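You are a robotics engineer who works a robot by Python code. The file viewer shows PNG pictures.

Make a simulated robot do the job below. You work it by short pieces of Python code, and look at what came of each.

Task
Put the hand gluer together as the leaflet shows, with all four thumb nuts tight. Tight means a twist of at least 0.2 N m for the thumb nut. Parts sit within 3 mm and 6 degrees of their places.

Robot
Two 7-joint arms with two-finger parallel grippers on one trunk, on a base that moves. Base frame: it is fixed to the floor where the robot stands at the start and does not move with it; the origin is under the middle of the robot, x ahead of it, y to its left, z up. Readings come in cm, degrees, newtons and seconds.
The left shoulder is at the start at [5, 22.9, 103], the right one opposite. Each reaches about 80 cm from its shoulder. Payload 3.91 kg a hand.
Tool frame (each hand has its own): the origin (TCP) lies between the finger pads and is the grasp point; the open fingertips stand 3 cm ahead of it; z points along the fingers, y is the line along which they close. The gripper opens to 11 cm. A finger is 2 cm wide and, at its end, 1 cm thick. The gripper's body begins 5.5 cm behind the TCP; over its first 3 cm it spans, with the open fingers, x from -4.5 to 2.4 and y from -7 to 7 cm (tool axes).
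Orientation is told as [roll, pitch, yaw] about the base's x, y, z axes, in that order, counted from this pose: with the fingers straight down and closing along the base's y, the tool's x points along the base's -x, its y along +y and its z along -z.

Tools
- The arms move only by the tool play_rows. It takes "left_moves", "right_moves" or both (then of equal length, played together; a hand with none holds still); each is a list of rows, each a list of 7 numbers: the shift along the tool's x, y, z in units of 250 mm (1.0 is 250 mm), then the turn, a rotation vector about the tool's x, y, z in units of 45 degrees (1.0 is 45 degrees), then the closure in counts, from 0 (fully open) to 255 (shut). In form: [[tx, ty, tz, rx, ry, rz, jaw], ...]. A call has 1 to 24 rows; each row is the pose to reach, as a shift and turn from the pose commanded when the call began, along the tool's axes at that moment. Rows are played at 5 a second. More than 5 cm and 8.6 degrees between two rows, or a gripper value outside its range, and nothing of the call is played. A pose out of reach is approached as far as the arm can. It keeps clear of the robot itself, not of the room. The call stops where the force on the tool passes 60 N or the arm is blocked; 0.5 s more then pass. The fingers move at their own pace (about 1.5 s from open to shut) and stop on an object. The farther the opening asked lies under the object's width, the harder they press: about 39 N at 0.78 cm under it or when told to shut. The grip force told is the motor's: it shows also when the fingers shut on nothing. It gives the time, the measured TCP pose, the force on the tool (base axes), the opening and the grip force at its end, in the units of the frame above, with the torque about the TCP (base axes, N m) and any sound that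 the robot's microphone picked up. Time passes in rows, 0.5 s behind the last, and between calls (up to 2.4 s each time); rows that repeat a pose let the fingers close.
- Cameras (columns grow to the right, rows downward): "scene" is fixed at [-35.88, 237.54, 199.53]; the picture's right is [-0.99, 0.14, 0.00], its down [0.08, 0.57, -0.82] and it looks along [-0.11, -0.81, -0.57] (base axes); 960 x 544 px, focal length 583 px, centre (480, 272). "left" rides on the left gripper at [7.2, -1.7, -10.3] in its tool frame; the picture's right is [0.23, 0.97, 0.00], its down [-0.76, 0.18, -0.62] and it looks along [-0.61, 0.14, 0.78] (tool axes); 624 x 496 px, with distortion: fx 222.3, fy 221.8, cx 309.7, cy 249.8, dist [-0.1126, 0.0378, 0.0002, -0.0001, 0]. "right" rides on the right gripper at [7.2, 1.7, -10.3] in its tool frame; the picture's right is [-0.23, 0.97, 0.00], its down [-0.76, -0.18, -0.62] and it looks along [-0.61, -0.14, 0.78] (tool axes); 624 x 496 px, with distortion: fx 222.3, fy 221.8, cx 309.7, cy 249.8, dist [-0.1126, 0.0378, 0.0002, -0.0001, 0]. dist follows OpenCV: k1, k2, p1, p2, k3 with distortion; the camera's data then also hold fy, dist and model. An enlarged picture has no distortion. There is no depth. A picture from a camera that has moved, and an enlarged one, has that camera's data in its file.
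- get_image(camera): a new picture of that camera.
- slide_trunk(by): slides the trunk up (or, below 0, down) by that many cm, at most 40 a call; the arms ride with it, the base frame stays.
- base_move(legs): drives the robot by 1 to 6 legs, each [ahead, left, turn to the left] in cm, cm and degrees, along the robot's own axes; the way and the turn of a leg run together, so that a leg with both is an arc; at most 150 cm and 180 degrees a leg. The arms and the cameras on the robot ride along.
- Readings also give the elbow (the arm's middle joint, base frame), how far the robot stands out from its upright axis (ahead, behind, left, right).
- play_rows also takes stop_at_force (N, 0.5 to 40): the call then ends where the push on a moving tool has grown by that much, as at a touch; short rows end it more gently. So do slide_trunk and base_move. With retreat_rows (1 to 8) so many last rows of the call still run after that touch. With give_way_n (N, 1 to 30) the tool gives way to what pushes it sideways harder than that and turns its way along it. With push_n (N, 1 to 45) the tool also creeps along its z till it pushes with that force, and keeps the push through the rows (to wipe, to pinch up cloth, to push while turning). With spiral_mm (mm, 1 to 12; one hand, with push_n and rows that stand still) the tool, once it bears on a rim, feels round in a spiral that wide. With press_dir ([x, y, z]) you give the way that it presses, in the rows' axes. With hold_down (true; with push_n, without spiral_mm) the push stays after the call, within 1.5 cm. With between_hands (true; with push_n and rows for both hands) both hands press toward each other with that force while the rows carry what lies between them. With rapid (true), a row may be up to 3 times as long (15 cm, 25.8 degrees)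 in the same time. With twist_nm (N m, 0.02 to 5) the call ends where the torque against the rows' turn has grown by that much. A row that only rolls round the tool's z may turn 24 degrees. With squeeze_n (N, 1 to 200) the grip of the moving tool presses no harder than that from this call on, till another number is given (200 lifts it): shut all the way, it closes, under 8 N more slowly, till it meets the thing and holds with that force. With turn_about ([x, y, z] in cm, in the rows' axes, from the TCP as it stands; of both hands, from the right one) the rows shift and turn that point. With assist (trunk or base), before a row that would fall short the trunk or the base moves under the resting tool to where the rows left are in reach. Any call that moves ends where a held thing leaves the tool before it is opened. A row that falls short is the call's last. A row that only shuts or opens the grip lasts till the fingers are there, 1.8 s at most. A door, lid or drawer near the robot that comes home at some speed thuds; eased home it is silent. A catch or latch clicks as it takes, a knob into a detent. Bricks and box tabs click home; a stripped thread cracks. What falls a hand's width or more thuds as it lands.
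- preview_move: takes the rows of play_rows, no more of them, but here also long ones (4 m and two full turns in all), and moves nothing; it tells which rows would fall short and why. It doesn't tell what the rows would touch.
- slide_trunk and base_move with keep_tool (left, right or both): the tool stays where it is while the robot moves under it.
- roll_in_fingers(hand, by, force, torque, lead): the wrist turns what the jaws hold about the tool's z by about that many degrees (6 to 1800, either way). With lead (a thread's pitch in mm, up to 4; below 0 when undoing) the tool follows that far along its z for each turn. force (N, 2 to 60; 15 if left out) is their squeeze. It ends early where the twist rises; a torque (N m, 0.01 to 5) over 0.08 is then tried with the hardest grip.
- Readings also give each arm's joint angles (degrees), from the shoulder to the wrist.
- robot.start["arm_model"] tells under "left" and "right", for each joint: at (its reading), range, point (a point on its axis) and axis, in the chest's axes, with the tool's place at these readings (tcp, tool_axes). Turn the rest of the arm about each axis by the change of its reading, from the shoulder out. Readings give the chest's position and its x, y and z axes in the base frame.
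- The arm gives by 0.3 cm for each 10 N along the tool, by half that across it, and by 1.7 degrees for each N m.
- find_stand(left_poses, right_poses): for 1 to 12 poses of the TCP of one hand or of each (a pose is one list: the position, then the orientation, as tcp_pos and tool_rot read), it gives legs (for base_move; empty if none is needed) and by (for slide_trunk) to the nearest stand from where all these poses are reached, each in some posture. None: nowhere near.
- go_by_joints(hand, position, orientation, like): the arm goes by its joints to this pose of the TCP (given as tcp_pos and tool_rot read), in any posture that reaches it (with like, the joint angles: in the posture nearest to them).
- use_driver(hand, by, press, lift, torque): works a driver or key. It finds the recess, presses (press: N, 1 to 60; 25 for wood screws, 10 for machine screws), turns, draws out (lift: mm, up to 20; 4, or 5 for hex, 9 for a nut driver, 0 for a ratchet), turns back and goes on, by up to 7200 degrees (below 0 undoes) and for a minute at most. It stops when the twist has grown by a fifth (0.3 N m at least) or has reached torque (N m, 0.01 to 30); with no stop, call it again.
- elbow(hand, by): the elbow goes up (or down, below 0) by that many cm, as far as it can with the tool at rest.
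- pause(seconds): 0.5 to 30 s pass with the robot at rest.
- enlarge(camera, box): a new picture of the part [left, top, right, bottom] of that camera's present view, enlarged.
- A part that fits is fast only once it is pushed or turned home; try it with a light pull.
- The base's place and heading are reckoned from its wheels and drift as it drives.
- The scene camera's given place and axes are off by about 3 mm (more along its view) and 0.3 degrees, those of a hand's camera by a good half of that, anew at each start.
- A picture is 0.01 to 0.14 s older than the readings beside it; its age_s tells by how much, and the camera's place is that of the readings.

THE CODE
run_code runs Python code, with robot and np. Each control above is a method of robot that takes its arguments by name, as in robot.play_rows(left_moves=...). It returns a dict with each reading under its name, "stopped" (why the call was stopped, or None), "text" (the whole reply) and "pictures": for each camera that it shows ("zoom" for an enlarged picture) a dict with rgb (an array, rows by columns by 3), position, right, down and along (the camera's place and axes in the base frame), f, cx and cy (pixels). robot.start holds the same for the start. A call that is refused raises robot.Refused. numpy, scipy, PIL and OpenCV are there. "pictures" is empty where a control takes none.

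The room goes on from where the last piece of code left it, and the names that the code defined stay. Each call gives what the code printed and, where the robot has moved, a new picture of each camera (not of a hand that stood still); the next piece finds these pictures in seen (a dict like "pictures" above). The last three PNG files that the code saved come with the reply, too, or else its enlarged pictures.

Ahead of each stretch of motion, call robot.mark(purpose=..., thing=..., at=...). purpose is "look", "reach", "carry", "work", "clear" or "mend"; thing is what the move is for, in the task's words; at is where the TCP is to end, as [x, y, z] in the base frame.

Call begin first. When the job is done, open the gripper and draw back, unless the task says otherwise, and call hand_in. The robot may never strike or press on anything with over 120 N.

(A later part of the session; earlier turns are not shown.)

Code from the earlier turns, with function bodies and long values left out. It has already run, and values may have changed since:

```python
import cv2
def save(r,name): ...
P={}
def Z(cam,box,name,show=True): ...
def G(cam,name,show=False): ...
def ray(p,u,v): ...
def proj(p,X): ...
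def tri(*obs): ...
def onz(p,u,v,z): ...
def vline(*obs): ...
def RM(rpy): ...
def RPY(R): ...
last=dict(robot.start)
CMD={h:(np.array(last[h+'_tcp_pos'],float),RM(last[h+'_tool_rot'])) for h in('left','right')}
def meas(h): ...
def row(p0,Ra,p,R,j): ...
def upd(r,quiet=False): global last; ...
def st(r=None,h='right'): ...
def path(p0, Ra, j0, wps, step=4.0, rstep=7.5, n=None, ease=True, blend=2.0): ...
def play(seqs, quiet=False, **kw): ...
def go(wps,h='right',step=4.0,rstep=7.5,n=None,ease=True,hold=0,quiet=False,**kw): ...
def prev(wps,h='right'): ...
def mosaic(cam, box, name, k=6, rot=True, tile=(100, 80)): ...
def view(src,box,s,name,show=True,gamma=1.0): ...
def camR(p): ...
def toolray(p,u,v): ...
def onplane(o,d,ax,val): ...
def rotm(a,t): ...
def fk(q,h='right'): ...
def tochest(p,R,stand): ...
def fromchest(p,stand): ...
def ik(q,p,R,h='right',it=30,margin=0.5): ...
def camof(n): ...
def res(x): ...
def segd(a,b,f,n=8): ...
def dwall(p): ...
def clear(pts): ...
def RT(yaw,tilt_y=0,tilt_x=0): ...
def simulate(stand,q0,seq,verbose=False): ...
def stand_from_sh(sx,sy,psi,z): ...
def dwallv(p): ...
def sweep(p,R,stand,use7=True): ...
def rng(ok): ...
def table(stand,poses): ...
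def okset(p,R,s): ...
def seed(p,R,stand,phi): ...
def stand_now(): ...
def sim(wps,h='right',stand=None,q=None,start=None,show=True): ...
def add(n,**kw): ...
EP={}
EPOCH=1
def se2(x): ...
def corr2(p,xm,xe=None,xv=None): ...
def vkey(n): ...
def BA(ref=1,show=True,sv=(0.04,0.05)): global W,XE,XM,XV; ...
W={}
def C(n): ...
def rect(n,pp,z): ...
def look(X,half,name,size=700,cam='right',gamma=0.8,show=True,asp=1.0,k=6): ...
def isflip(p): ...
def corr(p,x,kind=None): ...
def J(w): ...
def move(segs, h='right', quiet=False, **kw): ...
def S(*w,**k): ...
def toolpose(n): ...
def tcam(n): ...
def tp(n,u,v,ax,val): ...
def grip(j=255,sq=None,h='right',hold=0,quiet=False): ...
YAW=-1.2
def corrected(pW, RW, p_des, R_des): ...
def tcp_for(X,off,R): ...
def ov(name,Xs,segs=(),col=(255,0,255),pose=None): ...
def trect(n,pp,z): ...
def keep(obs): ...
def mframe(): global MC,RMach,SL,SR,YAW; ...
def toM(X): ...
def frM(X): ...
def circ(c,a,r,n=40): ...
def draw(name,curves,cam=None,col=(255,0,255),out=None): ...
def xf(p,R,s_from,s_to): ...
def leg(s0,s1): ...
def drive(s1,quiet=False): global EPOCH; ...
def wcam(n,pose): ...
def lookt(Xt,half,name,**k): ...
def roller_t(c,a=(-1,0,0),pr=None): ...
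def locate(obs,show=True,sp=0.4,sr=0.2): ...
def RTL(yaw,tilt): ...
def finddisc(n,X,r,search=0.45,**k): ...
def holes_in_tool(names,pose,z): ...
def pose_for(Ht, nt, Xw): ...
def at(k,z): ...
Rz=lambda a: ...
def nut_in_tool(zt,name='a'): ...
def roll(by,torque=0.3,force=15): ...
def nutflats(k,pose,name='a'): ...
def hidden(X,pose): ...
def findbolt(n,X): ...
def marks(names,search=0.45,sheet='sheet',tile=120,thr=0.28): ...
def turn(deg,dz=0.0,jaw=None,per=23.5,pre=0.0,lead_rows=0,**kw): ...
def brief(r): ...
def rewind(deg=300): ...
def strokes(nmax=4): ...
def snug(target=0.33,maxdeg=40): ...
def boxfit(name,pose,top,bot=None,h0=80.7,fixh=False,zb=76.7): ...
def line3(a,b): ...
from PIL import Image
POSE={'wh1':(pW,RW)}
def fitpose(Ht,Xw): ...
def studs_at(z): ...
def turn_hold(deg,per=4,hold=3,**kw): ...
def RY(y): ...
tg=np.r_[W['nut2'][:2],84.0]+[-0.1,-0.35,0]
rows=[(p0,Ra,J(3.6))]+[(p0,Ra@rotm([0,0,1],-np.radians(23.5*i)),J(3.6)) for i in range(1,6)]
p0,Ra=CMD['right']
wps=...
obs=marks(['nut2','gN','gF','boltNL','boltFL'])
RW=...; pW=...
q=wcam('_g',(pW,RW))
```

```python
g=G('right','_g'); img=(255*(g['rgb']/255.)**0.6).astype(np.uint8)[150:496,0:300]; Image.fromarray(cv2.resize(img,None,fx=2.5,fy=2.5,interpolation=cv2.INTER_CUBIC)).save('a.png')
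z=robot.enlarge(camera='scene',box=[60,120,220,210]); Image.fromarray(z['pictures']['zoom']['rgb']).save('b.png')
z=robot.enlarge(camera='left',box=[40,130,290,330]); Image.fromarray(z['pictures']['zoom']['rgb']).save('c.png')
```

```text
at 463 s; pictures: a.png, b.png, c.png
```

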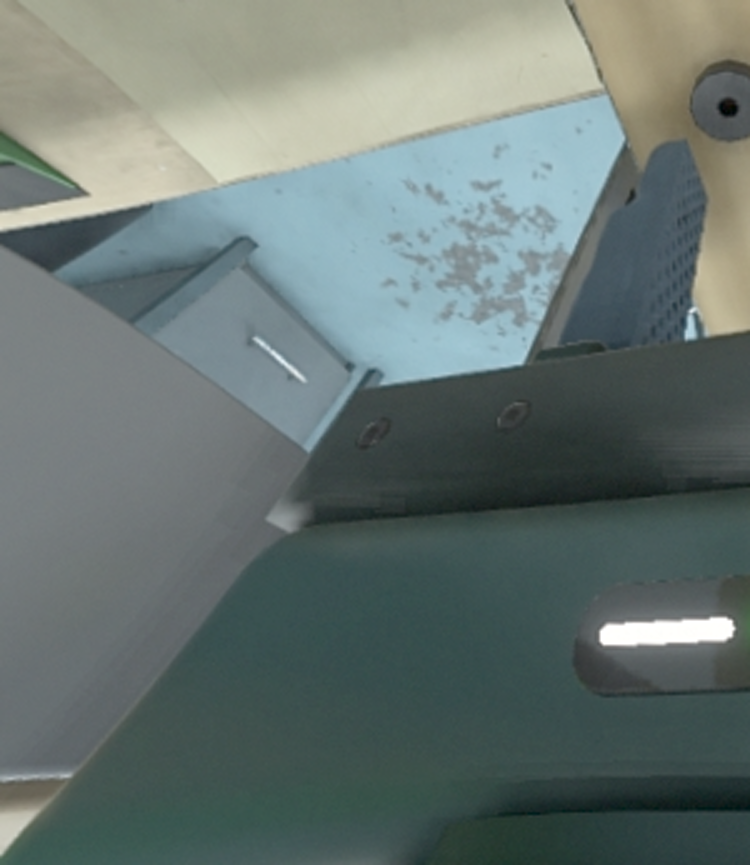

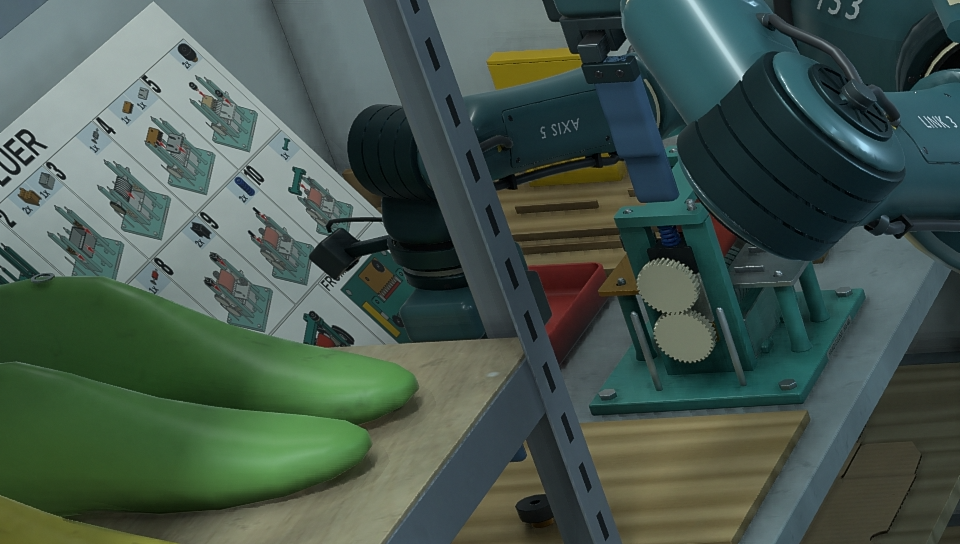

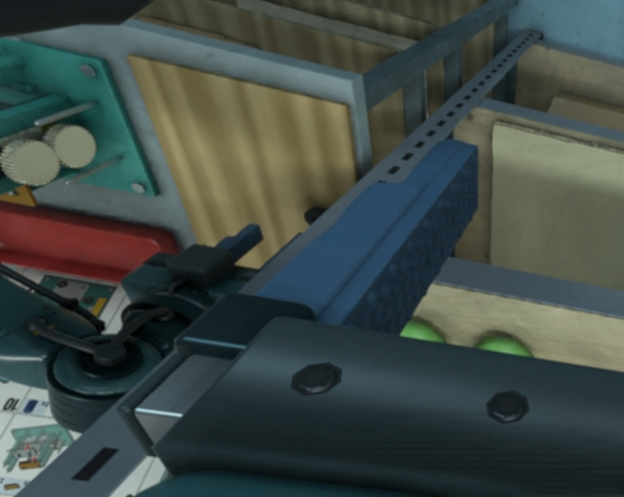

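```python
p=Z('right',[0,235,130,365],'a',False); EP['a']=EPOCH; q=wcam('a',(pW,RW)); Image.fromarray((255*(p['rgb']/255.)**0.6).astype(np.uint8)).save('a.png')
p=Z('right',[0,420,80,490],'b',False); EP['b']=EPOCH; Image.fromarray((255*(p['rgb']/255.)**0.6).astype(np.uint8)).save('b.png')
```

```text
at 463 s; pictures: a.png, b.png
```

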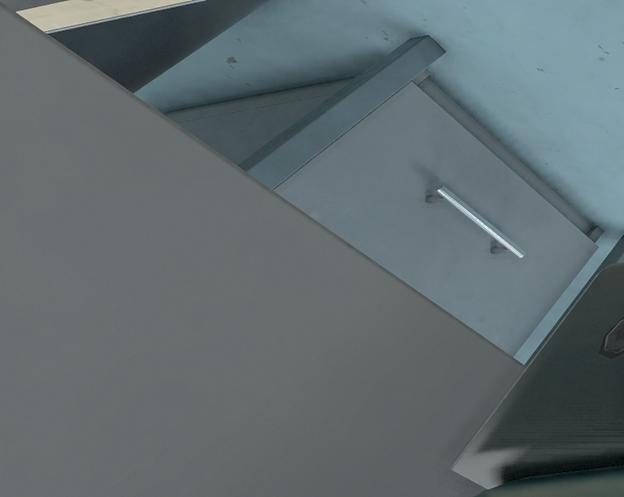

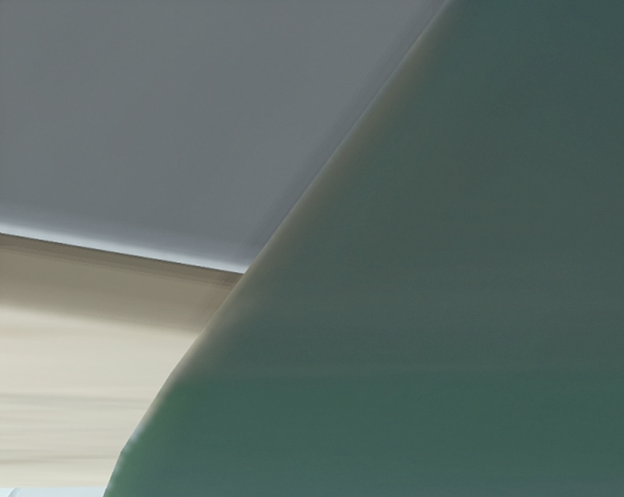

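```python
qa=wcam('a',(pW,RW)); qb=wcam('b',(pW,RW)); print(qa['position'])
for uv in [(5,2),(133,93),(525,365)]: o,d=ray(qa,*uv); print(d.round(3),onplane(o,d,1,4.45),onz(qa,*uv,90.6))
for uv in [(0,233),(243,274)]: o,d=ray(qb,*uv); print(d.round(3),onplane(o,d,1,4.45))
```

```text
[80.6  -5.88 95.58]
[-0.11  0.89 -0.44] [79.34  4.45 90.46] [79.38  4.17 90.6 ]
[-0.19  0.88 -0.43] [78.37  4.45 90.49] [78.42  4.22 90.6 ]
[-0.5   0.78 -0.38] [73.9   4.45 90.54] [73.98  4.33 90.6 ]
[-0.49  0.86 -0.09] [74.69  4.45 94.5 ]
[-0.55  0.83 -0.09] [73.7   4.45 94.51]
at 463 s; pictures: none, as the robot has not moved
```

```python
o=[x for x in obs if x[1]=='nut2'][0]; Xs=onz(wcam(o[0],(pW,RW)),o[2],o[3],W['nut2'][2]); print(Xs)
pc,Rc=corrected(pW,RW,np.r_[Xs[:2],80.5],RY(-180))
r=move([S((pc+[0,0,2.4],Rc),n=3,ease=False),S((pc,),n=3)],stop_at_force=6)
lookt([0,0,2],2.6,'a',size=480,gamma=0.6)
NT=nut_in_tool(r['right_tcp_pos'][2]-78.58,'a')
```

```text
[73.49 -2.65 78.58]
t 465.9 stop None | right [73.25, -2.95, 80.48] [-0.2, -0.1, 179.9] F [-0.2, -0.1, -0.3] M [-0.02, 0.01, -0.03] w 3.96 g 0.1 
   q [34.6, 44.8, -50.0, 109.3, -125.4, 96.6, 68.3] elb [60.59, -29.87, 96.93] chest [28.09, 4.58, 115.41] {}
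nut in tool [ 0.17 -0.13  1.9 ] 0.83
at 466 s; pictures: scene, right, a.png
```

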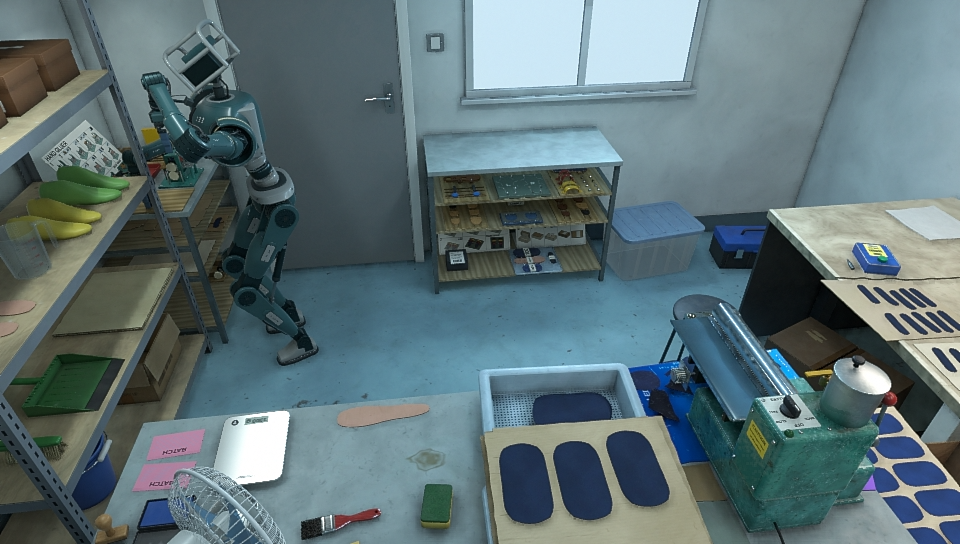

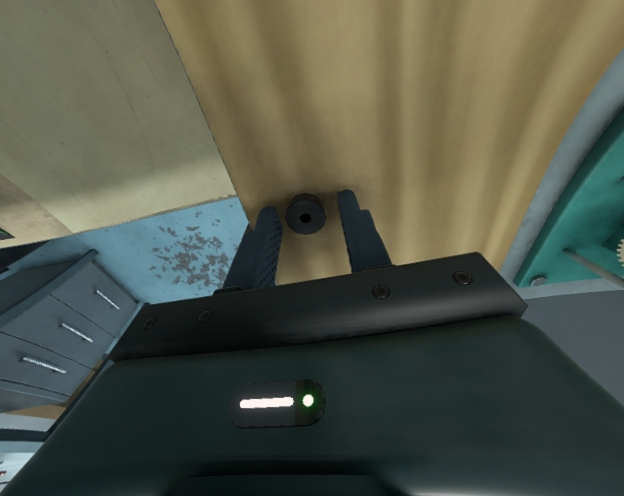

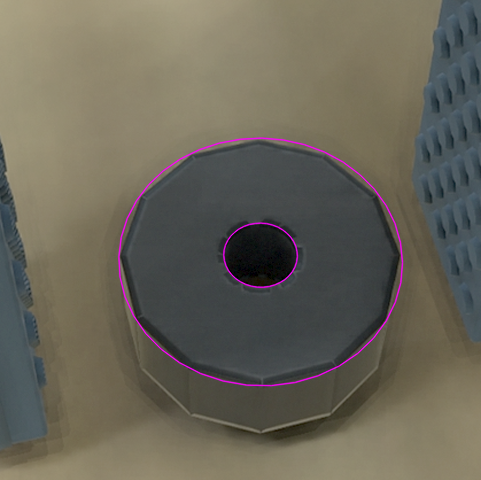

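```python
p0,Ra=CMD['right']; p1=p0+Ra@np.array([0.15,-0.08,0])
r=move([S((p1,Ra,J(3.2)),n=1)],quiet=True); r=grip(255,20)
zt=r['right_tcp_pos'][2]-78.58; NT=nut_in_tool(zt,'b'); offN=np.array([NT[0],NT[1],zt+1.88]); print(offN)
if 2.2<r['right_width']<2.7:
    p0,Ra=CMD['right']; Rn=RY(-85)
    tg=tcp_for(at('studNL',91.55),offN,Rn)+[-0.35,-0.05,0]
    robot.mark(purpose="carry",thing="thumb nut onto the left bridge stud",at=list(tg-[0,0,0.9]))
    wps=[(p0+[0,-0.3,2.5],Ra),(np.r_[p0[:2]+[-1,-5.5],88],RY(-178)),(np.r_[p0[:2]+[-4,-13],96],RY(-140)),(np.r_[tg[:2]+[0.5,2.5],97.2],RY(-100)),(tg+[0,0,1.0],Rn),(tg,Rn)]
    r=move([S(*wps,step=3.8,rstep=8.3)])
    obs=marks(['studNL','pinFR','pinFL','boltNR','boltNL','boltFL','sNL','sFL','gN','gF']); pW,RW=locate(obs)
    lookt([0,0,3.6],2.4,'a',size=560,gamma=0.6)
```

```text
t 467.6 stop None | right [73.47, -2.76, 80.43] [-0.2, -0.1, 179.9] F [-0.2, -0.3, -0.4] M [-0.01, -0.01, 0.0] w 2.42 g 19.0 
   q [34.8, 44.6, -50.1, 108.9, -125.4, 96.6, 68.1] elb [60.88, -29.98, 97.03] chest [28.09, 4.58, 115.41] {}
nut in tool [0.01 0.01 1.85] 0.84
[0.01 0.01 3.73]
t 471.3 stop None | right [65.32, -26.6, 95.23] [0.1, 0.1, -85.1] F [-0.7, 0.4, 0.5] M [0.0, -0.01, -0.01] w 2.41 g 18.7 
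   q [35.2, 116.6, -51.6, 134.4, -82.8, 65.7, -51.4] elb [44.07, -44.26, 126.12] chest [28.09, 4.58, 115.41] {}
located [ 65.42 -26.38  95.28] [ -0.     0.25 -84.82] cam [ 65.49 -26.62  95.28] cmd [ 65.22 -26.39  95.28] [  0.   0. -85.] res [0.4 0.5 0.3 0.7 0.3 0.8 0.3] dropped ['studNL']
at 471 s; pictures: scene, right, b.png, sheet.png, a.png
```

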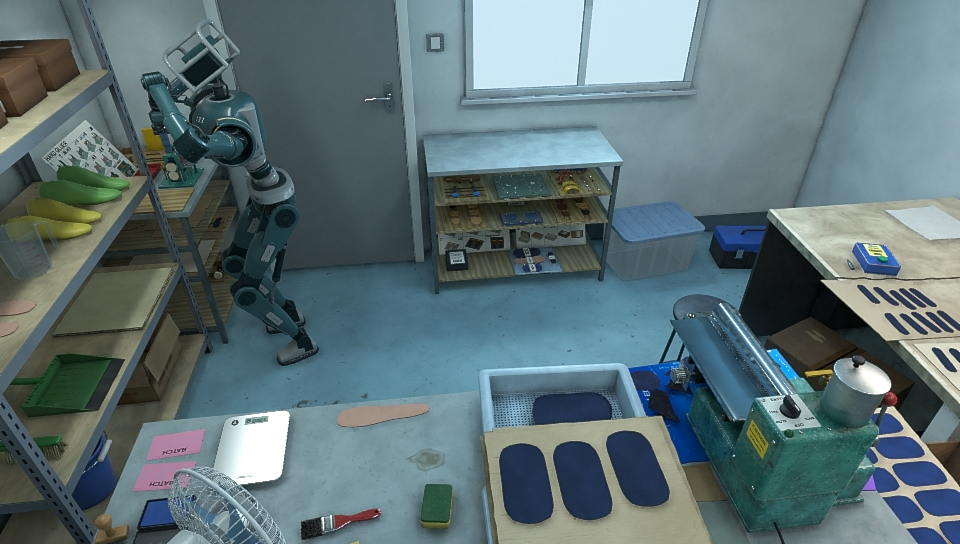

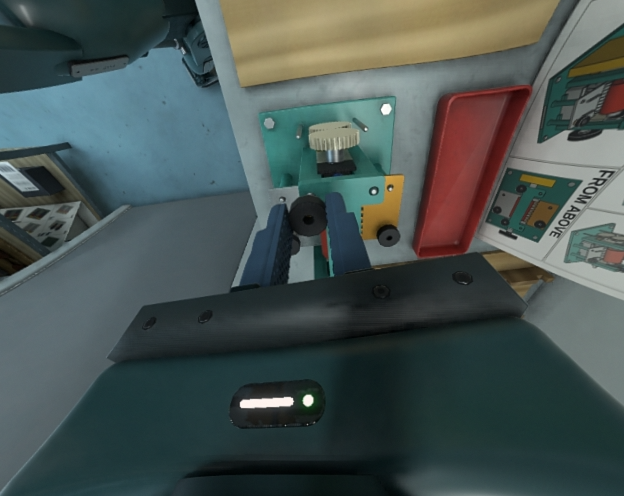

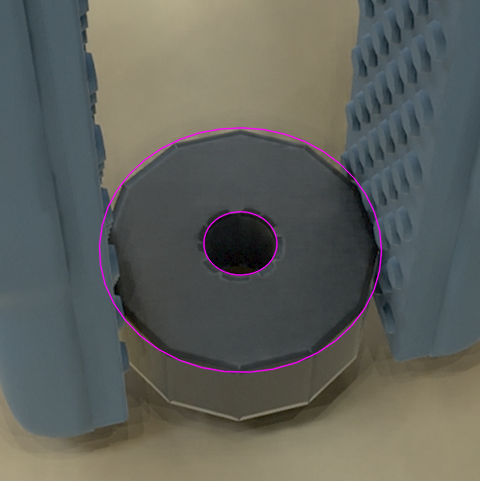

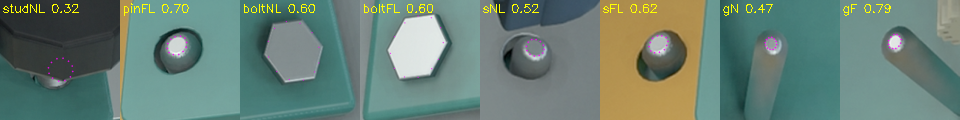

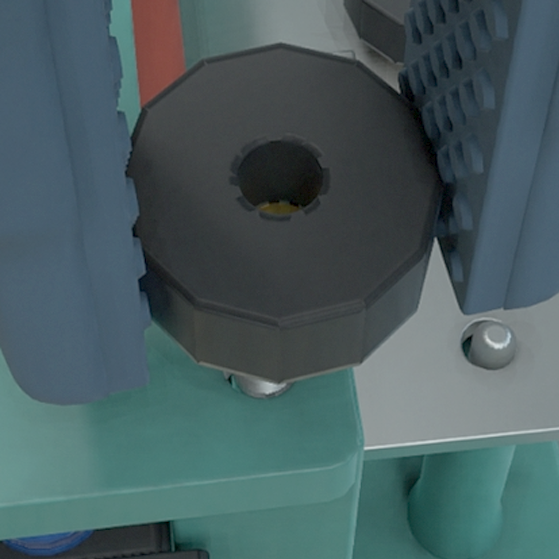

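```python
p=Z('right',[475,160,590,255],'lf1',False); Image.fromarray(p['rgb']).save('lf1.png')
p=Z('right',[525,20,624,160],'lf2',False); Image.fromarray(p['rgb']).save('lf2.png')
pc,Rc=corrected(pW,RW,tcp_for(at('studNL',91.15),offN,Rn),Rn); print(pc)
r=move([S((pc,Rc),n=1,hold=2)],quiet=True); brief(r)
obs=marks(['pinFL','boltNL','boltFL','sNL','sFL','gN','gF'],sheet='s2'); pW,RW=locate(obs)
e=W['studNL'][:2]-(pW+RW@offN)[:2]; print('err',e)
pc=pc+np.r_[e,0]*0.8
r=move([S((pc+[0,0,-0.1],Rc),n=1),S((pc+[0,0,-0.8],),step=0.15,ease=False)],stop_at_force=4)
obs=marks(['pinFL','boltNL','boltFL','sNL','sFL','gN','gF'],sheet='s2'); pW,RW=locate(obs); print('nut bottom',pW+RW@offN,W['studNL'])
import os; os.remove('s2.png')
```

```text
[ 65.36 -26.36  94.88]
t 472.3 z 94.79 yaw -85.2 q7 -50.8 F [-0.1, 0.4, -0.4] M [0.0, -0.03, -0.03] w 2.41 g 18.3 
located [ 65.64 -26.34  94.91] [  0.01   0.32 -85.02] cam [ 65.59 -26.47  94.93] cmd [ 65.36 -26.36  94.88] [  0.    -0.25 -85.18] res [0.4 0.1 0.4 0.7 0.5 0.6 0.4] dropped []
err [-0.07 -0.02]
t 473.9 stop stopped in row 6 (right hand): the force on the tool changed by as much as was asked; the commanded pose now lies on the row's line, as far along as the tool got | right [65.35, -26.45, 94.32] [0.2, 0.1, -85.2] F [-0.1, -1.4, 0.5] M [0.01, -0.03, -0.01] w 2.39 g 18.9 
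   q [34.3, 115.4, -52.4, 134.1, -84.7, 64.6, -50.3] elb [44.43, -44.29, 125.8] chest [28.09, 4.58, 115.41] {}
located [ 65.57 -26.3   94.38] [  0.14   0.3  -85.  ] cam [ 65.48 -26.35  94.3 ] cmd [ 65.35 -26.45  94.32] [  0.2   0.1 -85.2] res [0.4 0.4 0.2 0.6 0.5 0.3] dropped []
nut bottom [ 65.59 -26.27  90.64] [ 65.57 -26.33  90.94]
at 474 s; pictures: scene, right, lf1.png, lf2.png
```

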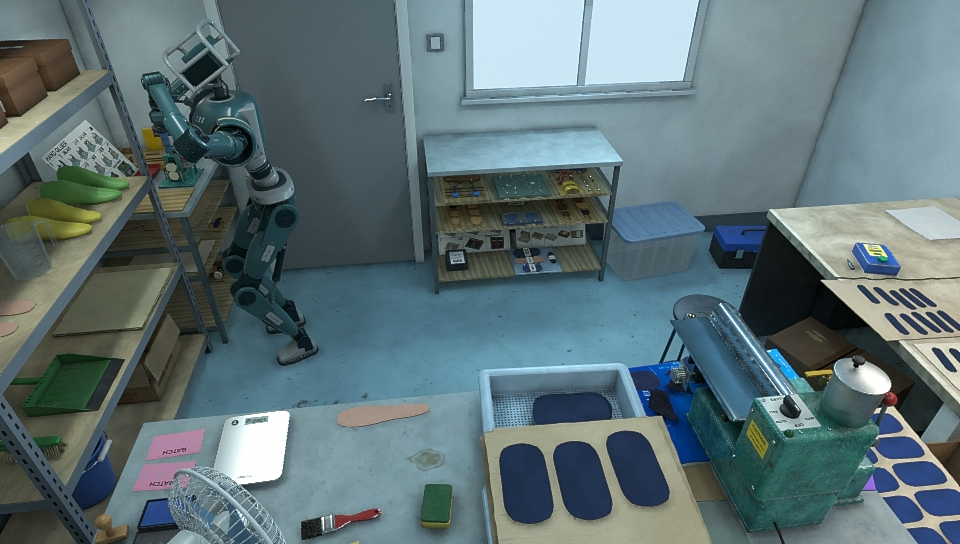

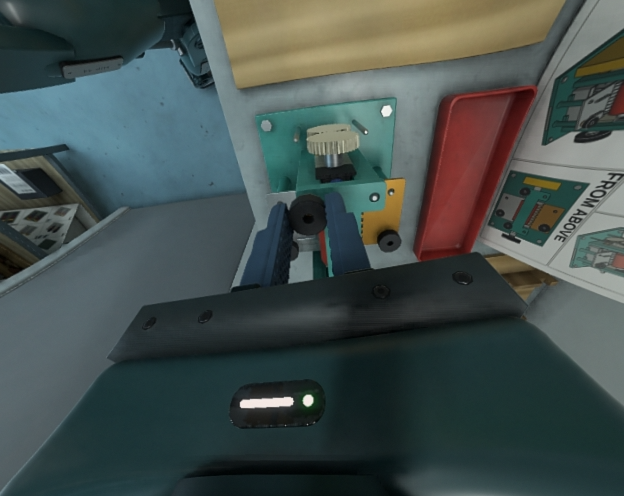

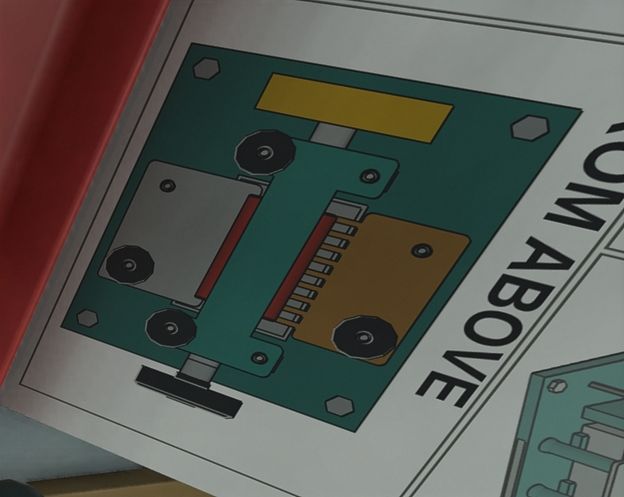

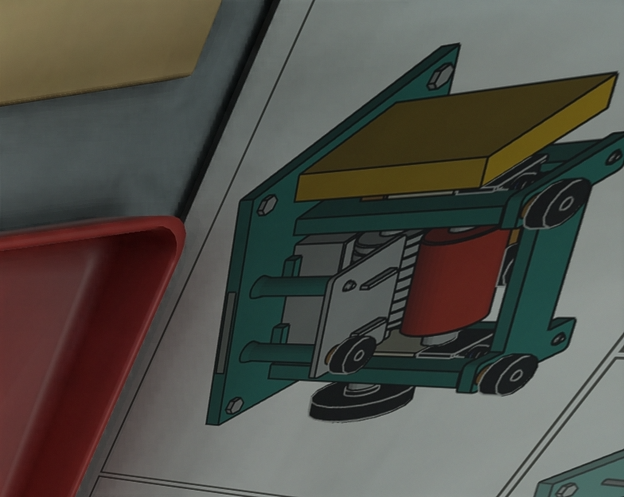

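```python
robot.mark(purpose="work",thing="thumb nut on the left bridge stud",at=list(CMD['right'][0]-[0,0,0.45]))
TOT=0
r=turn(222,dz=0.062,pre=0.05,twist_nm=0.14,quiet=True); brief(r); TOT+=222
for i in range(4):
    if r['stopped']: break
    r=rewind(329); brief(r)
    if r['stopped']: break
    r=turn(329,dz=0.088,twist_nm=0.14,quiet=True); brief(r); TOT+=329
print(TOT,r['right_joint angles'],[l for l in r['text'].split('\n') if 'allow' in l])
nut_in_tool(1.9)
```

```text
t 476.5 z 94.33 yaw 52.5 q7 172.0 F [3.2, 2.5, -1.7] M [-0.01, 0.02, 0.03] w 2.37 g 17.9 
t 481.1 z 94.23 yaw 21.6 q7 -156.8 F [-0.1, -0.2, 0.1] M [-0.01, 0.02, -0.05] w 2.47 g 17.5 
t 484.4 z 94.29 yaw 52.4 q7 172.2 F [3.8, 2.7, -0.2] M [-0.04, 0.01, 0.04] w 2.38 g 17.4 
t 489.4 z 94.24 yaw 21.8 q7 -156.5 F [0.4, 0.0, 1.1] M [-0.01, 0.01, -0.02] w 2.51 g 18.2 
t 492.8 z 94.07 yaw 52.4 q7 172.5 F [3.6, -1.6, 0.7] M [0.03, 0.05, 0.0] w 2.5 g 18.5 
t 497.3 z 94.04 yaw 21.9 q7 -156.7 F [-0.2, 0.0, -0.9] M [0.03, 0.03, -0.04] w 2.51 g 18.6 
t 500.6 z 94.08 yaw 52.6 q7 172.1 F [2.5, 0.1, 0.3] M [-0.02, -0.04, 0.04] w 2.51 g 18.8 
t 505.1 z 94.07 yaw 22.0 q7 -156.9 F [0.6, -0.8, -0.4] M [-0.06, 0.0, 0.0] w 2.35 g 17.7 
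t 508.0 z 93.85 yaw 139.7 q7 85.4 F [1.0, 0.6, 0.0] M [0.02, -0.03, -0.07] w 2.3 g 17.5 stopped in row 11 (right hand): the torque grew by the amount asked; the commanded pose is
1538 [28.8, 116.6, -49.4, 134.2, -84.7, 61.5, 85.4] ["right joints allow a turn about the tool's z of: [110.0, -250.0]"]
nut in tool [-0.04  0.    1.9 ] 0.74
at 508 s; pictures: scene, right, a.png
```

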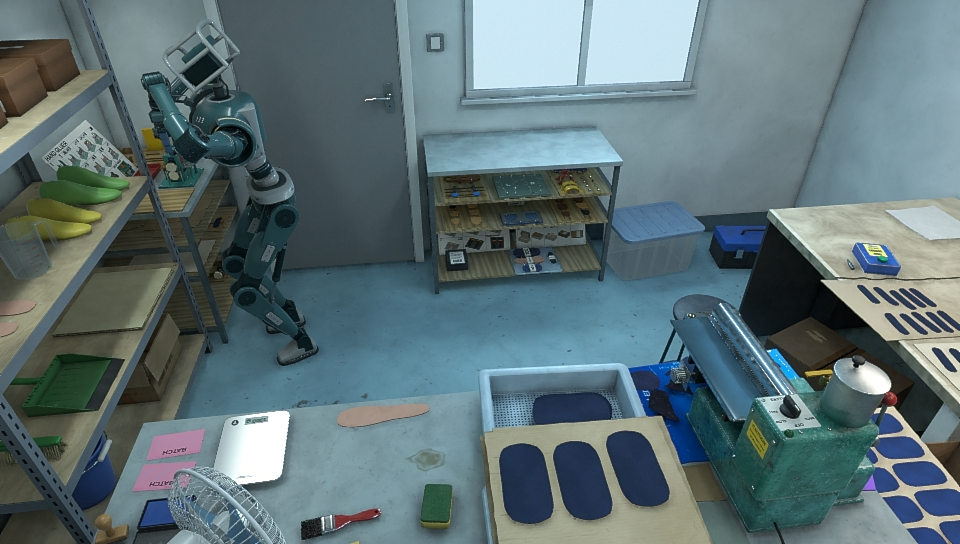

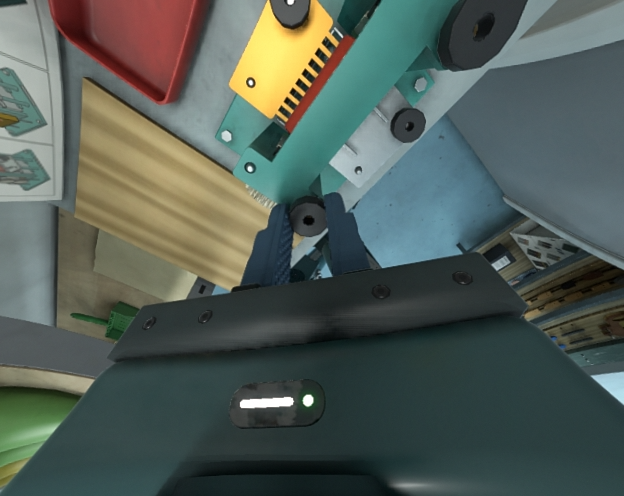

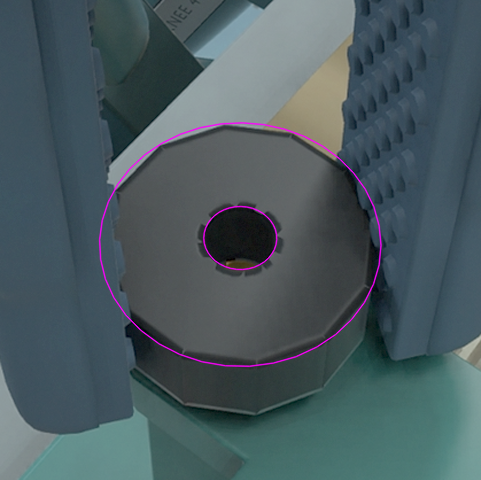

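```python
r=turn(78,dz=0.012,per=6,lead_rows=2,twist_nm=0.5,squeeze_n=200,quiet=True); brief(r)
for i in range(4):
    r=turn(2,per=1,quiet=True); brief(r)
    if r['right_moment'][2]>=0.31: break
nut_in_tool(1.9)
```

```text
t 511.4 z 93.86 yaw 62.5 q7 162.3 F [-1.7, -0.1, 0.1] M [0.04, 0.21, 0.23] w 2.32 g 37.8 
t 512.0 z 93.86 yaw 60.7 q7 164.2 F [-2.5, -0.6, -0.1] M [0.05, 0.23, 0.25] w 2.32 g 37.8 
t 512.6 z 93.86 yaw 58.7 q7 166.2 F [-1.2, -1.0, 0.4] M [0.02, 0.22, 0.27] w 2.32 g 37.7 
t 513.3 z 93.86 yaw 56.7 q7 168.2 F [-0.6, -0.1, 0.8] M [0.02, 0.04, 0.34] w 2.32 g 37.2 
nut in tool [-0.04  0.    1.9 ] 0.59
at 513 s; pictures: scene, right, a.png
```

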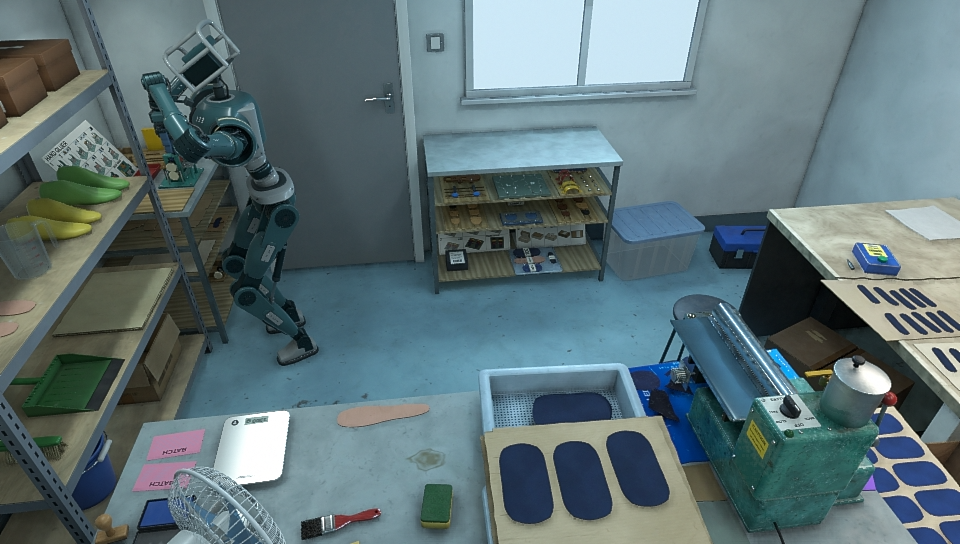

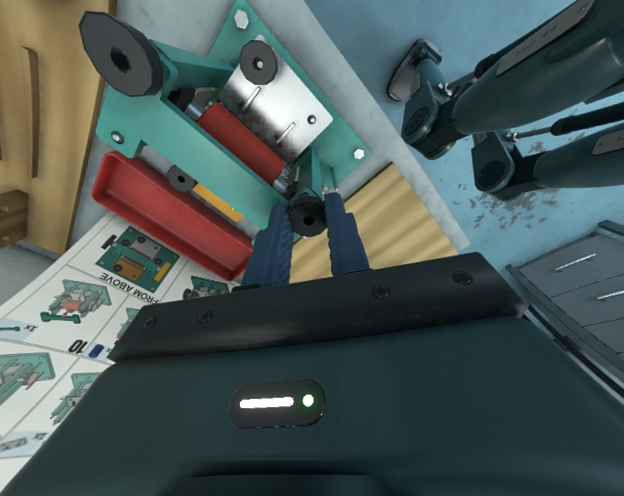

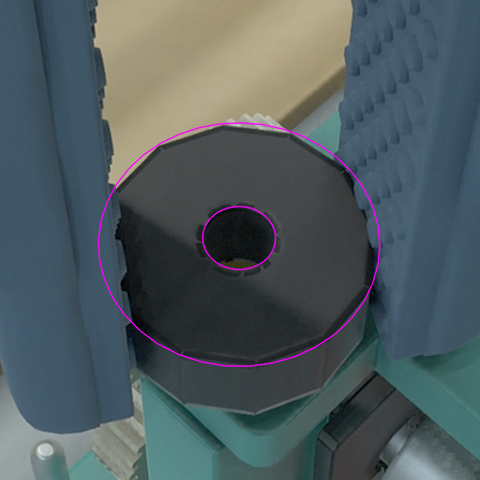

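```python
def rectify(name,y0,y1,s0,s1,res=60,out='a',gamma=0.6,q=None):
    q=q or C(name); ys=np.arange(y0,y1,-1/res); ss=np.arange(s1,s0,-1/res); Y,Sg=np.meshgrid(ys,ss)
    k=np.hypot(1,0.616); X=np.stack([90+Sg*0.616/k,Y,77.2+Sg/k],-1).reshape(-1,3); uv=proj(q,X)
    img=cv2.remap(P[name]['rgb'],uv[0].reshape(Y.shape).astype(np.float32),uv[1].reshape(Y.shape).astype(np.float32),cv2.INTER_CUBIC)
    Image.fromarray((255*(img/255.)**gamma).astype(np.uint8)).save(out+'.png')
def onleaf(q,u,v):
    o,d=ray(q,u,v); n=np.array([1,0,-0.616]); t=(90-77.2*0.616-n@o)/(n@d); X=o+t*d; return X,(X[2]-77.2)*np.hypot(1,0.616)
EP['lf1']=EPOCH; EP['lf2']=EPOCH
X,s=onleaf(C('lf1'),190,390); print(X,s); rectify('lf1',X[1]+2,X[1]-1.2,s-2,s+2,res=180,out='a')
X2,s2=onleaf(C('lf2'),360,400); rectify('lf2',X2[1]+2,X2[1]-1.5,s2-2,s2+2,res=160,out='b')
p=Z('right',[85,215,189,297],'lf3',False); EP['lf3']=EPOCH; rectify('lf3',X[1]+2,X[1]-1.2,s-2,s+2,res=180,out='c')
```

```text
[ 92.26 -39.92  80.87] 4.306038170625494
at 513 s; pictures: a.png, b.png, c.png
```

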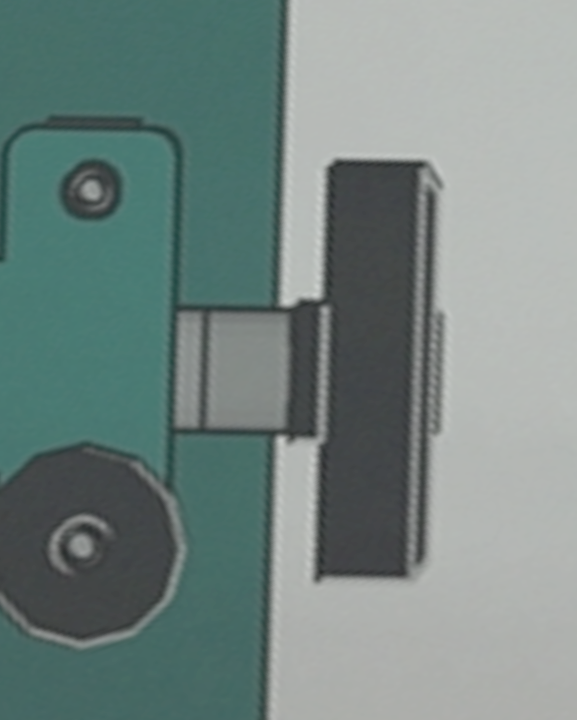

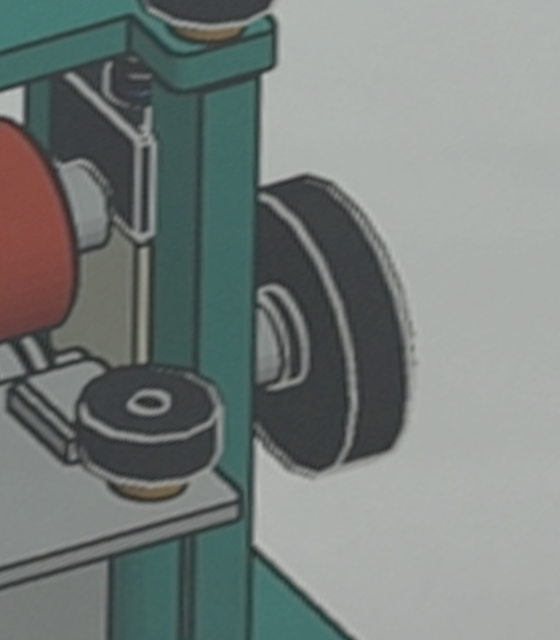

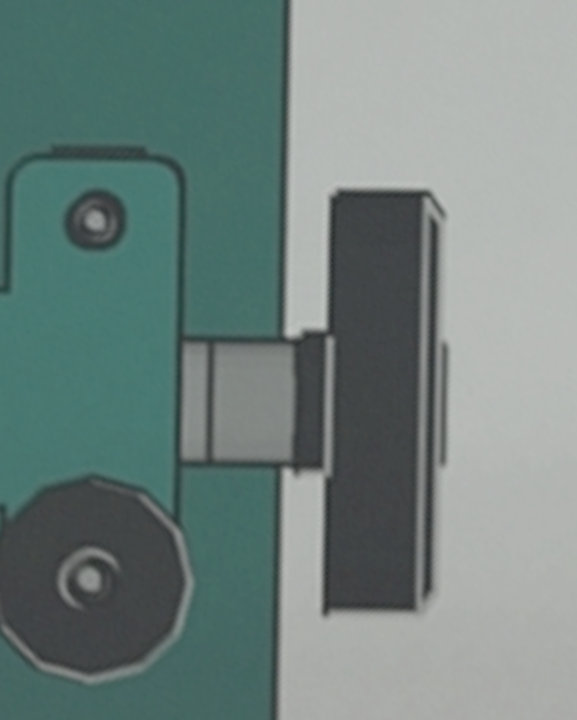

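```python
q2=wcam('wh2',POSE['wh2']); q3=wcam('wh3',POSE['wh3']); q1=wcam('wh1',POSE['wh1'])
print('hub centre',tri((q1,377,261),(q2,362,307),(q3,397,388)))
V2=[(262,137),(337,140),(410,160),(532,258),(571,325),(579,395),(560,460),(513,510),(445,535),(365,532),(283,505),(210,452),(160,390),(130,322),(131,252),(153,197),(199,157)]
V3=[(246,72),(335,74),(428,112),(514,180),(590,277),(642,392),(670,512),(661,625),(228,617),(155,505),(108,378),(102,265),(122,175),(170,108)]
V1=[(221,92),(158,98),(110,126),(94,170),(104,230),(147,297),(220,366),(310,428),(402,474),(495,494),(570,486),(614,450),(621,394),(596,325)]
for q,Vs in ((q2,V2),(q3,V3),(q1,V1)):
    for z in (78.25,):
        X=np.array([onz(q,*v,z) for v in Vs]); A=np.c_[2*X[:,:2],np.ones(len(X))]; s=np.linalg.lstsq(A,(X[:,:2]**2).sum(1),rcond=None)[0]; c=s[:2]; rr=np.sqrt(s[2]+c@c)
        an=np.degrees(np.arctan2(X[:,1]-c[1],X[:,0]-c[0])); print(z,c,rr,np.sort(an%360).round(0))
# board and table edges
print(W['wheel'])
```

```text
hub centre (array([ 68.9 , -52.03,  78.66]), array([0.02, 0.01, 0.02]))
78.25 [ 68.88 -52.01] 2.699828673485563 [ 15.  35.  54.  75.  95. 114. 135. 155. 174. 194. 215. 236. 256. 276. 315. 335. 355.]
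78.25 [ 68.91 -52.04] 2.6868478147257044 [ 14.  34.  55.  76.  96. 115. 135. 156. 175. 275. 295. 315. 335. 355.]
78.25 [ 68.92 -52.03] 2.69597386075534 [ 16.  37.  55.  75.  95. 115. 134. 155. 255. 275. 297. 316. 336. 356.]
[ 68.91 -52.03  78.67]
at 513 s; pictures: none, as the robot has not moved
```

```python
cWh=np.array([68.9,-52.03,77.65]); gT=np.array([-0.5,0,2.4])
p0,Ra=CMD['right']; print(p0,RPY(Ra),last['right_joint angles'])
for th in (50,55,60):
    print('lean',th)
    Rp=RTL(-195,th); tp_=tcp_for(cWh,gT,Rp)
    Rs=RTL(-165,th-90); cS=np.array([67.5,-51.5,79.4]); ts=tcp_for(cS,gT,Rs)
    R2=RTL(-165,25); t2=tcp_for(cS,[0,0,1.8],R2)
    R3=RTL(-90+YAW,25); t3=tcp_for(frM([0,-12.0,81.35]),[0,0,1.8],R3)
    wps=[(p0+[0,0,3.2],RTL(-295,0)),(np.array([66,-40,97.]),RTL(-240,10)),(tp_+[-1,0,8],RTL(-197,th-10)),(tp_,Rp),(tp_+[0,0,3],Rp),(ts+[0,0,1],Rs),(ts,Rs),(t2,R2),(t3,R3),(t3+[0,2.6,0],R3)]
    sim(wps)
```

```text
[ 65.58 -26.45  93.84] [-0.31 -0.07 55.7 ] [24.9, 118.2, -47.0, 134.2, -83.6, 59.3, 168.2]
lean 50
  sim clear   6.8 err  0.0 [ 28. 121. -44. 134. -77.  63. 157.] [ 44. -43. 129.]
  sim clear   7.0 err  0.0 [ 37. 130. -64. 124. -83.  57.  82.] [ 39. -42. 131.]
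  sim clear   5.3 err  0.0 [  61.  129. -110.  110. -145.    9.   70.] [ 34. -45. 124.]
  sim clear   4.8 err  0.0 [ 102.  134. -137.  100. -163.    9.   61.] [ 30. -44. 110.]
  sim clear   5.7 err  0.0 [  95.  134. -131.  104. -161.   10.   63.] [ 29. -44. 112.]
  sim clear   4.0 err 15.9 [ -66.  146.  -58.   94. -164.  -54.  112.] [ 68. -25. 125.]
  sim clear  18.0 err 14.1 [ -66.  146.  -61.   87. -164.  -55.  108.] [ 68. -25. 125.]
  sim clear   6.8 err  9.4 [   5.  112.  -84.   90. -141.  -24.   60.] [ 50. -43. 125.]
  sim clear   7.0 err  0.0 [ -32.  116.  -53.   82. -163.  -52.   24.] [ 57. -40. 125.]
  sim clear  13.9 err  0.0 [ -32.  119.  -52.   88. -163.  -48.   24.] [ 57. -39. 126.]
lean 55
  sim clear   6.8 err  0.0 [ 28. 121. -44. 134. -77.  63. 157.] [ 44. -43. 129.]
  sim clear   7.0 err  0.0 [ 37. 130. -64. 124. -83.  57.  82.] [ 39. -42. 131.]
  sim clear   5.4 err  0.0 [  71.  132. -116.  111. -160.   10.   78.] [ 31. -44. 121.]
  sim clear   5.5 err  0.0 [ 109.  140. -138.   99. -163.    7.   53.] [ 27. -42. 106.]
  sim clear   6.2 err  0.0 [ 103.  140. -133.  104. -161.    8.   55.] [ 27. -43. 109.]
  sim clear   4.1 err 10.5 [ -66.  146.  -55.   88. -164.  -53.  114.] [ 68. -25. 125.]
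  sim clear  20.1 err 11.2 [ -66.  146.  -55.   89. -164.  -52.  114.] [ 69. -25. 125.]
  sim clear   6.9 err  6.2 [   5.  112.  -84.   90. -141.  -24.   60.] [ 50. -43. 125.]
  sim clear   7.0 err  0.0 [ -32.  116.  -53.   82. -163.  -52.   24.] [ 57. -40. 125.]
  sim clear  13.9 err  0.0 [ -32.  119.  -52.   88. -163.  -48.   24.] [ 57. -39. 126.]
lean 60
  sim clear   6.8 err  0.0 [ 28. 121. -44. 134. -77.  63. 157.] [ 44. -43. 129.]
  sim clear   7.0 err  0.0 [ 37. 130. -64. 124. -83.  57.  82.] [ 39. -42. 131.]
  sim clear   5.7 err  0.0 [  82.  136. -121.  112. -164.   11.   73.] [ 28. -44. 117.]
  sim clear   6.3 err  0.0 [ 115.  146. -138.   98. -164.    3.   47.] [ 26. -40. 104.]
  sim clear   6.5 err  0.0 [ 110.  145. -134.  103. -161.    6.   48.] [ 25. -41. 106.]
  sim clear   4.1 err  6.8 [ -66.  145.  -53.   85. -164.  -50.  114.] [ 68. -26. 124.]
  sim clear  20.3 err  7.5 [ -66.  145.  -52.   86. -164.  -49.  114.] [ 68. -26. 124.]
  sim clear   6.8 err  3.8 [   5.  112.  -85.   90. -142.  -24.   61.] [ 50. -43. 125.]
  sim clear   6.9 err  0.0 [ -32.  116.  -53.   82. -163.  -52.   24.] [ 57. -40. 125.]
  sim clear  13.9 err  0.0 [ -32.  119.  -52.   88. -163.  -48.   24.] [ 57. -39. 126.]
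at 513 s; pictures: none, as the robot has not moved
```

```python
print([ (j['range']) for j in robot.start['arm_model']['right']['joints']] if 'joints' in robot.start['arm_model']['right'] else robot.start['arm_model']['right'].keys())
def simq(wps,q,start,s=None):
    s=s or stand_now(); p,R=start; c=99;e=0;q6=999;q=np.array(q,float)
    for w in wps:
        sq=path(p,R,0,[w],ease=False)
        for pp,RR,_ in sq:
            q,e1,e2,pts=ik(q,*tochest(pp,RR,s),'right',it=10); wp=fromchest(pts,s); c=min(c,clear(wp),dwall(wp[5])-4.5); e=max(e,e1+e2/5); q6=min(q6,q[5])
        p,R=sq[-1][:2]
    return q,c,e,q6,wp
qn=np.array([49.7,114.7,-65.9,123.5,-83.8,70.0,-58.3]); st0=(np.array([67.8,-32.5,94.6]),RT(-91))
def lean(az,th,yaw): return rotm([-np.sin(np.radians(az)),np.cos(np.radians(az)),0],np.radians(th))@RT(yaw)
for az in range(-180,180,30):
    o=''
    for th in (25,35,45,55,65):
        R=lean(az,th,-140); T=np.array([68.9,-52,78.5])-2.4*R[:,2]
        q,c,e,q6,wp=simq([(np.array([68.9,-52,88.]),RT(-140)),(T,R)],qn,st0)
        o+=f' | {th}: c{c:4.1f} e{e:3.1f} q5 {q[4]:4.0f} q6 {q[5]:3.0f} q4 {q[3]:3.0f}'
    print(f'{az:4d}',o)
```

```text
dict_keys(['at', 'range', 'point', 'axis', 'slides', 'tcp', 'tool_axes'])
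-180  | 25: c 3.8 e0.0 q5  -61 q6  18 q4  93 | 35: c 3.5 e0.0 q5  -57 q6  13 q4  94 | 45: c 3.0 e0.0 q5  -57 q6  14 q4  94 | 55: c 2.5 e0.0 q5  -57 q6  21 q4  91 | 65: c 1.6 e0.0 q5  -23 q6  22 q4  87
-150  | 25: c 2.8 e0.0 q5  -38 q6  37 q4  80 | 35: c 0.7 e0.0 q5  -30 q6  40 q4  77 | 45: c-0.7 e0.0 q5  -25 q6  45 q4  72 | 55: c-2.4 e0.0 q5  -22 q6  53 q4  66 | 65: c-3.5 e0.0 q5  -19 q6  62 q4  58
-120  | 25: c 3.8 e0.0 q5  -27 q6  55 q4  65 | 35: c 3.5 e0.0 q5   -9 q6  63 q4  56 | 45: c 1.8 e0.0 q5   30 q6  79 q4  43 | 55: c-0.3 e0.0 q5   70 q6 100 q4  21 | 65: c-0.7 e2.1 q5   78 q6 109 q4  14
 -90  | 25: c 4.1 e0.0 q5  -28 q6  70 q4  52 | 35: c 2.6 e0.0 q5   -4 q6  86 q4  31 | 45: c 1.4 e2.0 q5   13 q6 102 q4  14 | 55: c 1.1 e4.9 q5   13 q6 110 q4  14 | 65: c 0.9 e7.5 q5   -3 q6 114 q4  14
 -60  | 25: c 4.2 e0.0 q5  -42 q6  81 q4  44 | 35: c 4.2 e0.7 q5  -34 q6 100 q4  14 | 45: c 4.2 e4.1 q5  -35 q6 109 q4  14 | 55: c 4.2 e7.2 q5    2 q6 114 q4  14 | 65: c 4.2 e9.6 q5   -3 q6 114 q4  14
 -30  | 25: c 4.3 e0.0 q5  -61 q6  85 q4  47 | 35: c 4.3 e0.1 q5  -66 q6 102 q4  14 | 45: c 4.3 e3.4 q5  -68 q6 111 q4  14 | 55: c 4.3 e6.6 q5  -26 q6 114 q4  14 | 65: c 4.3 e11.3 q5  -12 q6 114 q4  14
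   0  | 25: c 4.3 e0.0 q5  -77 q6  83 q4  58 | 35: c 4.3 e0.0 q5  -84 q6  95 q4  44 | 45: c 4.3 e0.0 q5  -94 q6 105 q4  16 | 55: c 4.3 e2.7 q5  -98 q6 113 q4  14 | 65: c 4.3 e5.3 q5  -61 q6 114 q4  14
  30  | 25: c 4.3 e0.0 q5  -90 q6  77 q4  73 | 35: c 4.3 e0.0 q5  -97 q6  88 q4  66 | 45: c 4.3 e0.0 q5 -105 q6  98 q4  58 | 55: c 4.3 e0.0 q5 -112 q6 105 q4  48 | 65: c 4.3 e0.0 q5 -119 q6 110 q4  33
  60  | 25: c 4.3 e0.0 q5 -102 q6  67 q4  87 | 35: c 4.3 e0.0 q5 -111 q6  77 q4  86 | 45: c 4.3 e0.0 q5 -118 q6  87 q4  83 | 55: c 4.3 e0.0 q5 -125 q6  97 q4  79 | 65: c 4.3 e0.0 q5 -132 q6 104 q4  74
  90  | 25: c 4.3 e0.0 q5 -114 q6  53 q4  97 | 35: c 4.3 e0.0 q5 -127 q6  62 q4 100 | 45: c 4.3 e0.0 q5 -137 q6  72 q4 101 | 55: c 4.3 e0.0 q5 -145 q6  83 q4 100 | 65: c 4.3 e0.0 q5 -151 q6  93 q4  97
 120  | 25: c 4.3 e0.0 q5 -125 q6  36 q4 102 | 35: c 4.3 e0.0 q5 -148 q6  44 q4 107 | 45: c 4.0 e0.1 q5 -164 q6  55 q4 110 | 55: c 4.3 e5.8 q5 -164 q6  56 q4 110 | 65: c 4.3 e2.9 q5 -164 q6  74 q4 111
 150  | 25: c 4.3 e0.0 q5 -121 q6  19 q4 101 | 35: c 3.7 e0.0 q5 -154 q6  23 q4 105 | 45: c 3.8 e0.0 q5 -163 q6  30 q4 107 | 55: c 4.0 e2.4 q5 -164 q6  27 q4 104 | 65: c 4.0 e8.0 q5 -164 q6  16 q4  93
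at 513 s; pictures: none, as the robot has not moved
```

```python
print(robot.start['arm_model']['right']['range'])
gT=np.array([0.2,0,2.53]); g2=np.array([0,0,1.9])
def plan(yp,ys,th=30,al=28,cS=np.array([68.6,-52.0,79.36])):
    Rp=RTL(yp,-th); Rs=RTL(ys,90-th); R2=RTL(ys,-al); R3=RTL(90+YAW,-al)
    T=lambda c,g,R:(tcp_for(c,g,R),R)
    return [(p0+[0,0,3.2],RTL(-300,0)),(np.array([67,-42,96.5]),RTL(yp,-8)),T(cWh+[0,0,5],gT,Rp),T(cWh,gT,Rp),T(cWh+[0,0,3],gT,Rp),T(cS+[0,0,1],gT,Rs),T(cS,gT,Rs),T(cS,g2,R2),T(frM([0,-13,83]),g2,R3),T(frM([0,-9.4,81.35]),g2,R3)]
print(RTL(45,-30)[:,2],RTL(45,-30)[:,0])
for yp,ys in ((45,40),(65,45)):
    print(yp,ys); sim(plan(yp,ys))
```

```text
[[-66.0, 170.0], [-23.0, 147.0], [-147.0, 147.0], [2.0, 144.0], [-164.0, 164.0], [-115.0, 115.0], [-172.0, 172.0]]
[ 0.35  0.35 -0.87] [-0.61 -0.61 -0.5 ]
45 40
  sim clear   7.0 err  0.0 [ 28. 121. -44. 134. -77.  63. 162.] [ 44. -43. 129.]
  sim clear   6.8 err  0.0 [ 41. 128. -70. 111. -62.  55. 134.] [ 39. -43. 129.]
  sim clear   1.5 err  0.0 [  73.  114. -113.   75.  -33.   52.   85.] [ 40. -46. 118.]
  sim clear   1.8 err  0.0 [  81.  109. -128.   69.  -25.   48.   77.] [ 42. -46. 116.]
  sim clear   1.7 err  0.0 [  75.  112. -118.   73.  -30.   50.   82.] [ 41. -46. 117.]
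  sim clear   3.1 err  0.0 [  45.   72.  -79.   60. -117.  107.  149.] [ 58. -40. 108.]
  sim clear  13.9 err  0.0 [  44.   71.  -79.   58. -117.  106.  149.] [ 58. -39. 107.]
  sim clear   2.8 err  0.0 [  64.  109. -117.   75.  -20.   42.   81.] [ 43. -46. 118.]
  sim clear   3.0 err  0.0 [  62.  107. -102.   78.  -41.   66.   59.] [ 44. -46. 118.]
  sim clear   3.9 err  0.0 [  61.  107. -103.   85.  -43.   59.   63.] [ 44. -46. 118.]
65 45
  sim clear   7.0 err  0.0 [ 28. 121. -44. 134. -77.  63. 162.] [ 44. -43. 129.]
  sim clear   6.3 err  0.0 [ 43. 127. -70. 109. -62.  60. 113.] [ 39. -43. 128.]
  sim clear   3.2 err  0.0 [  67.  106. -111.   63.  -27.   65.   64.] [ 44. -46. 117.]
  sim clear   3.8 err  0.0 [  70.   99. -126.   57.  -15.   61.   55.] [ 48. -46. 115.]
  sim clear   3.6 err  0.0 [  69.  104. -117.   61.  -24.   63.   62.] [ 45. -46. 117.]
  sim clear   3.9 err  0.0 [  46.   74.  -82.   66. -118.  106.  150.] [ 57. -40. 108.]
  sim clear  13.1 err  0.0 [  45.   73.  -82.   64. -118.  104.  150.] [ 58. -40. 108.]
  sim clear   2.8 err  0.0 [  66.  108. -118.   72.  -22.   46.   77.] [ 43. -46. 118.]
  sim clear   3.2 err  0.0 [  63.  107. -103.   78.  -42.   66.   59.] [ 44. -46. 118.]
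  sim clear   3.8 err  0.0 [  62.  107. -104.   85.  -43.   59.   64.] [ 44. -46. 118.]
at 513 s; pictures: none, as the robot has not moved
```

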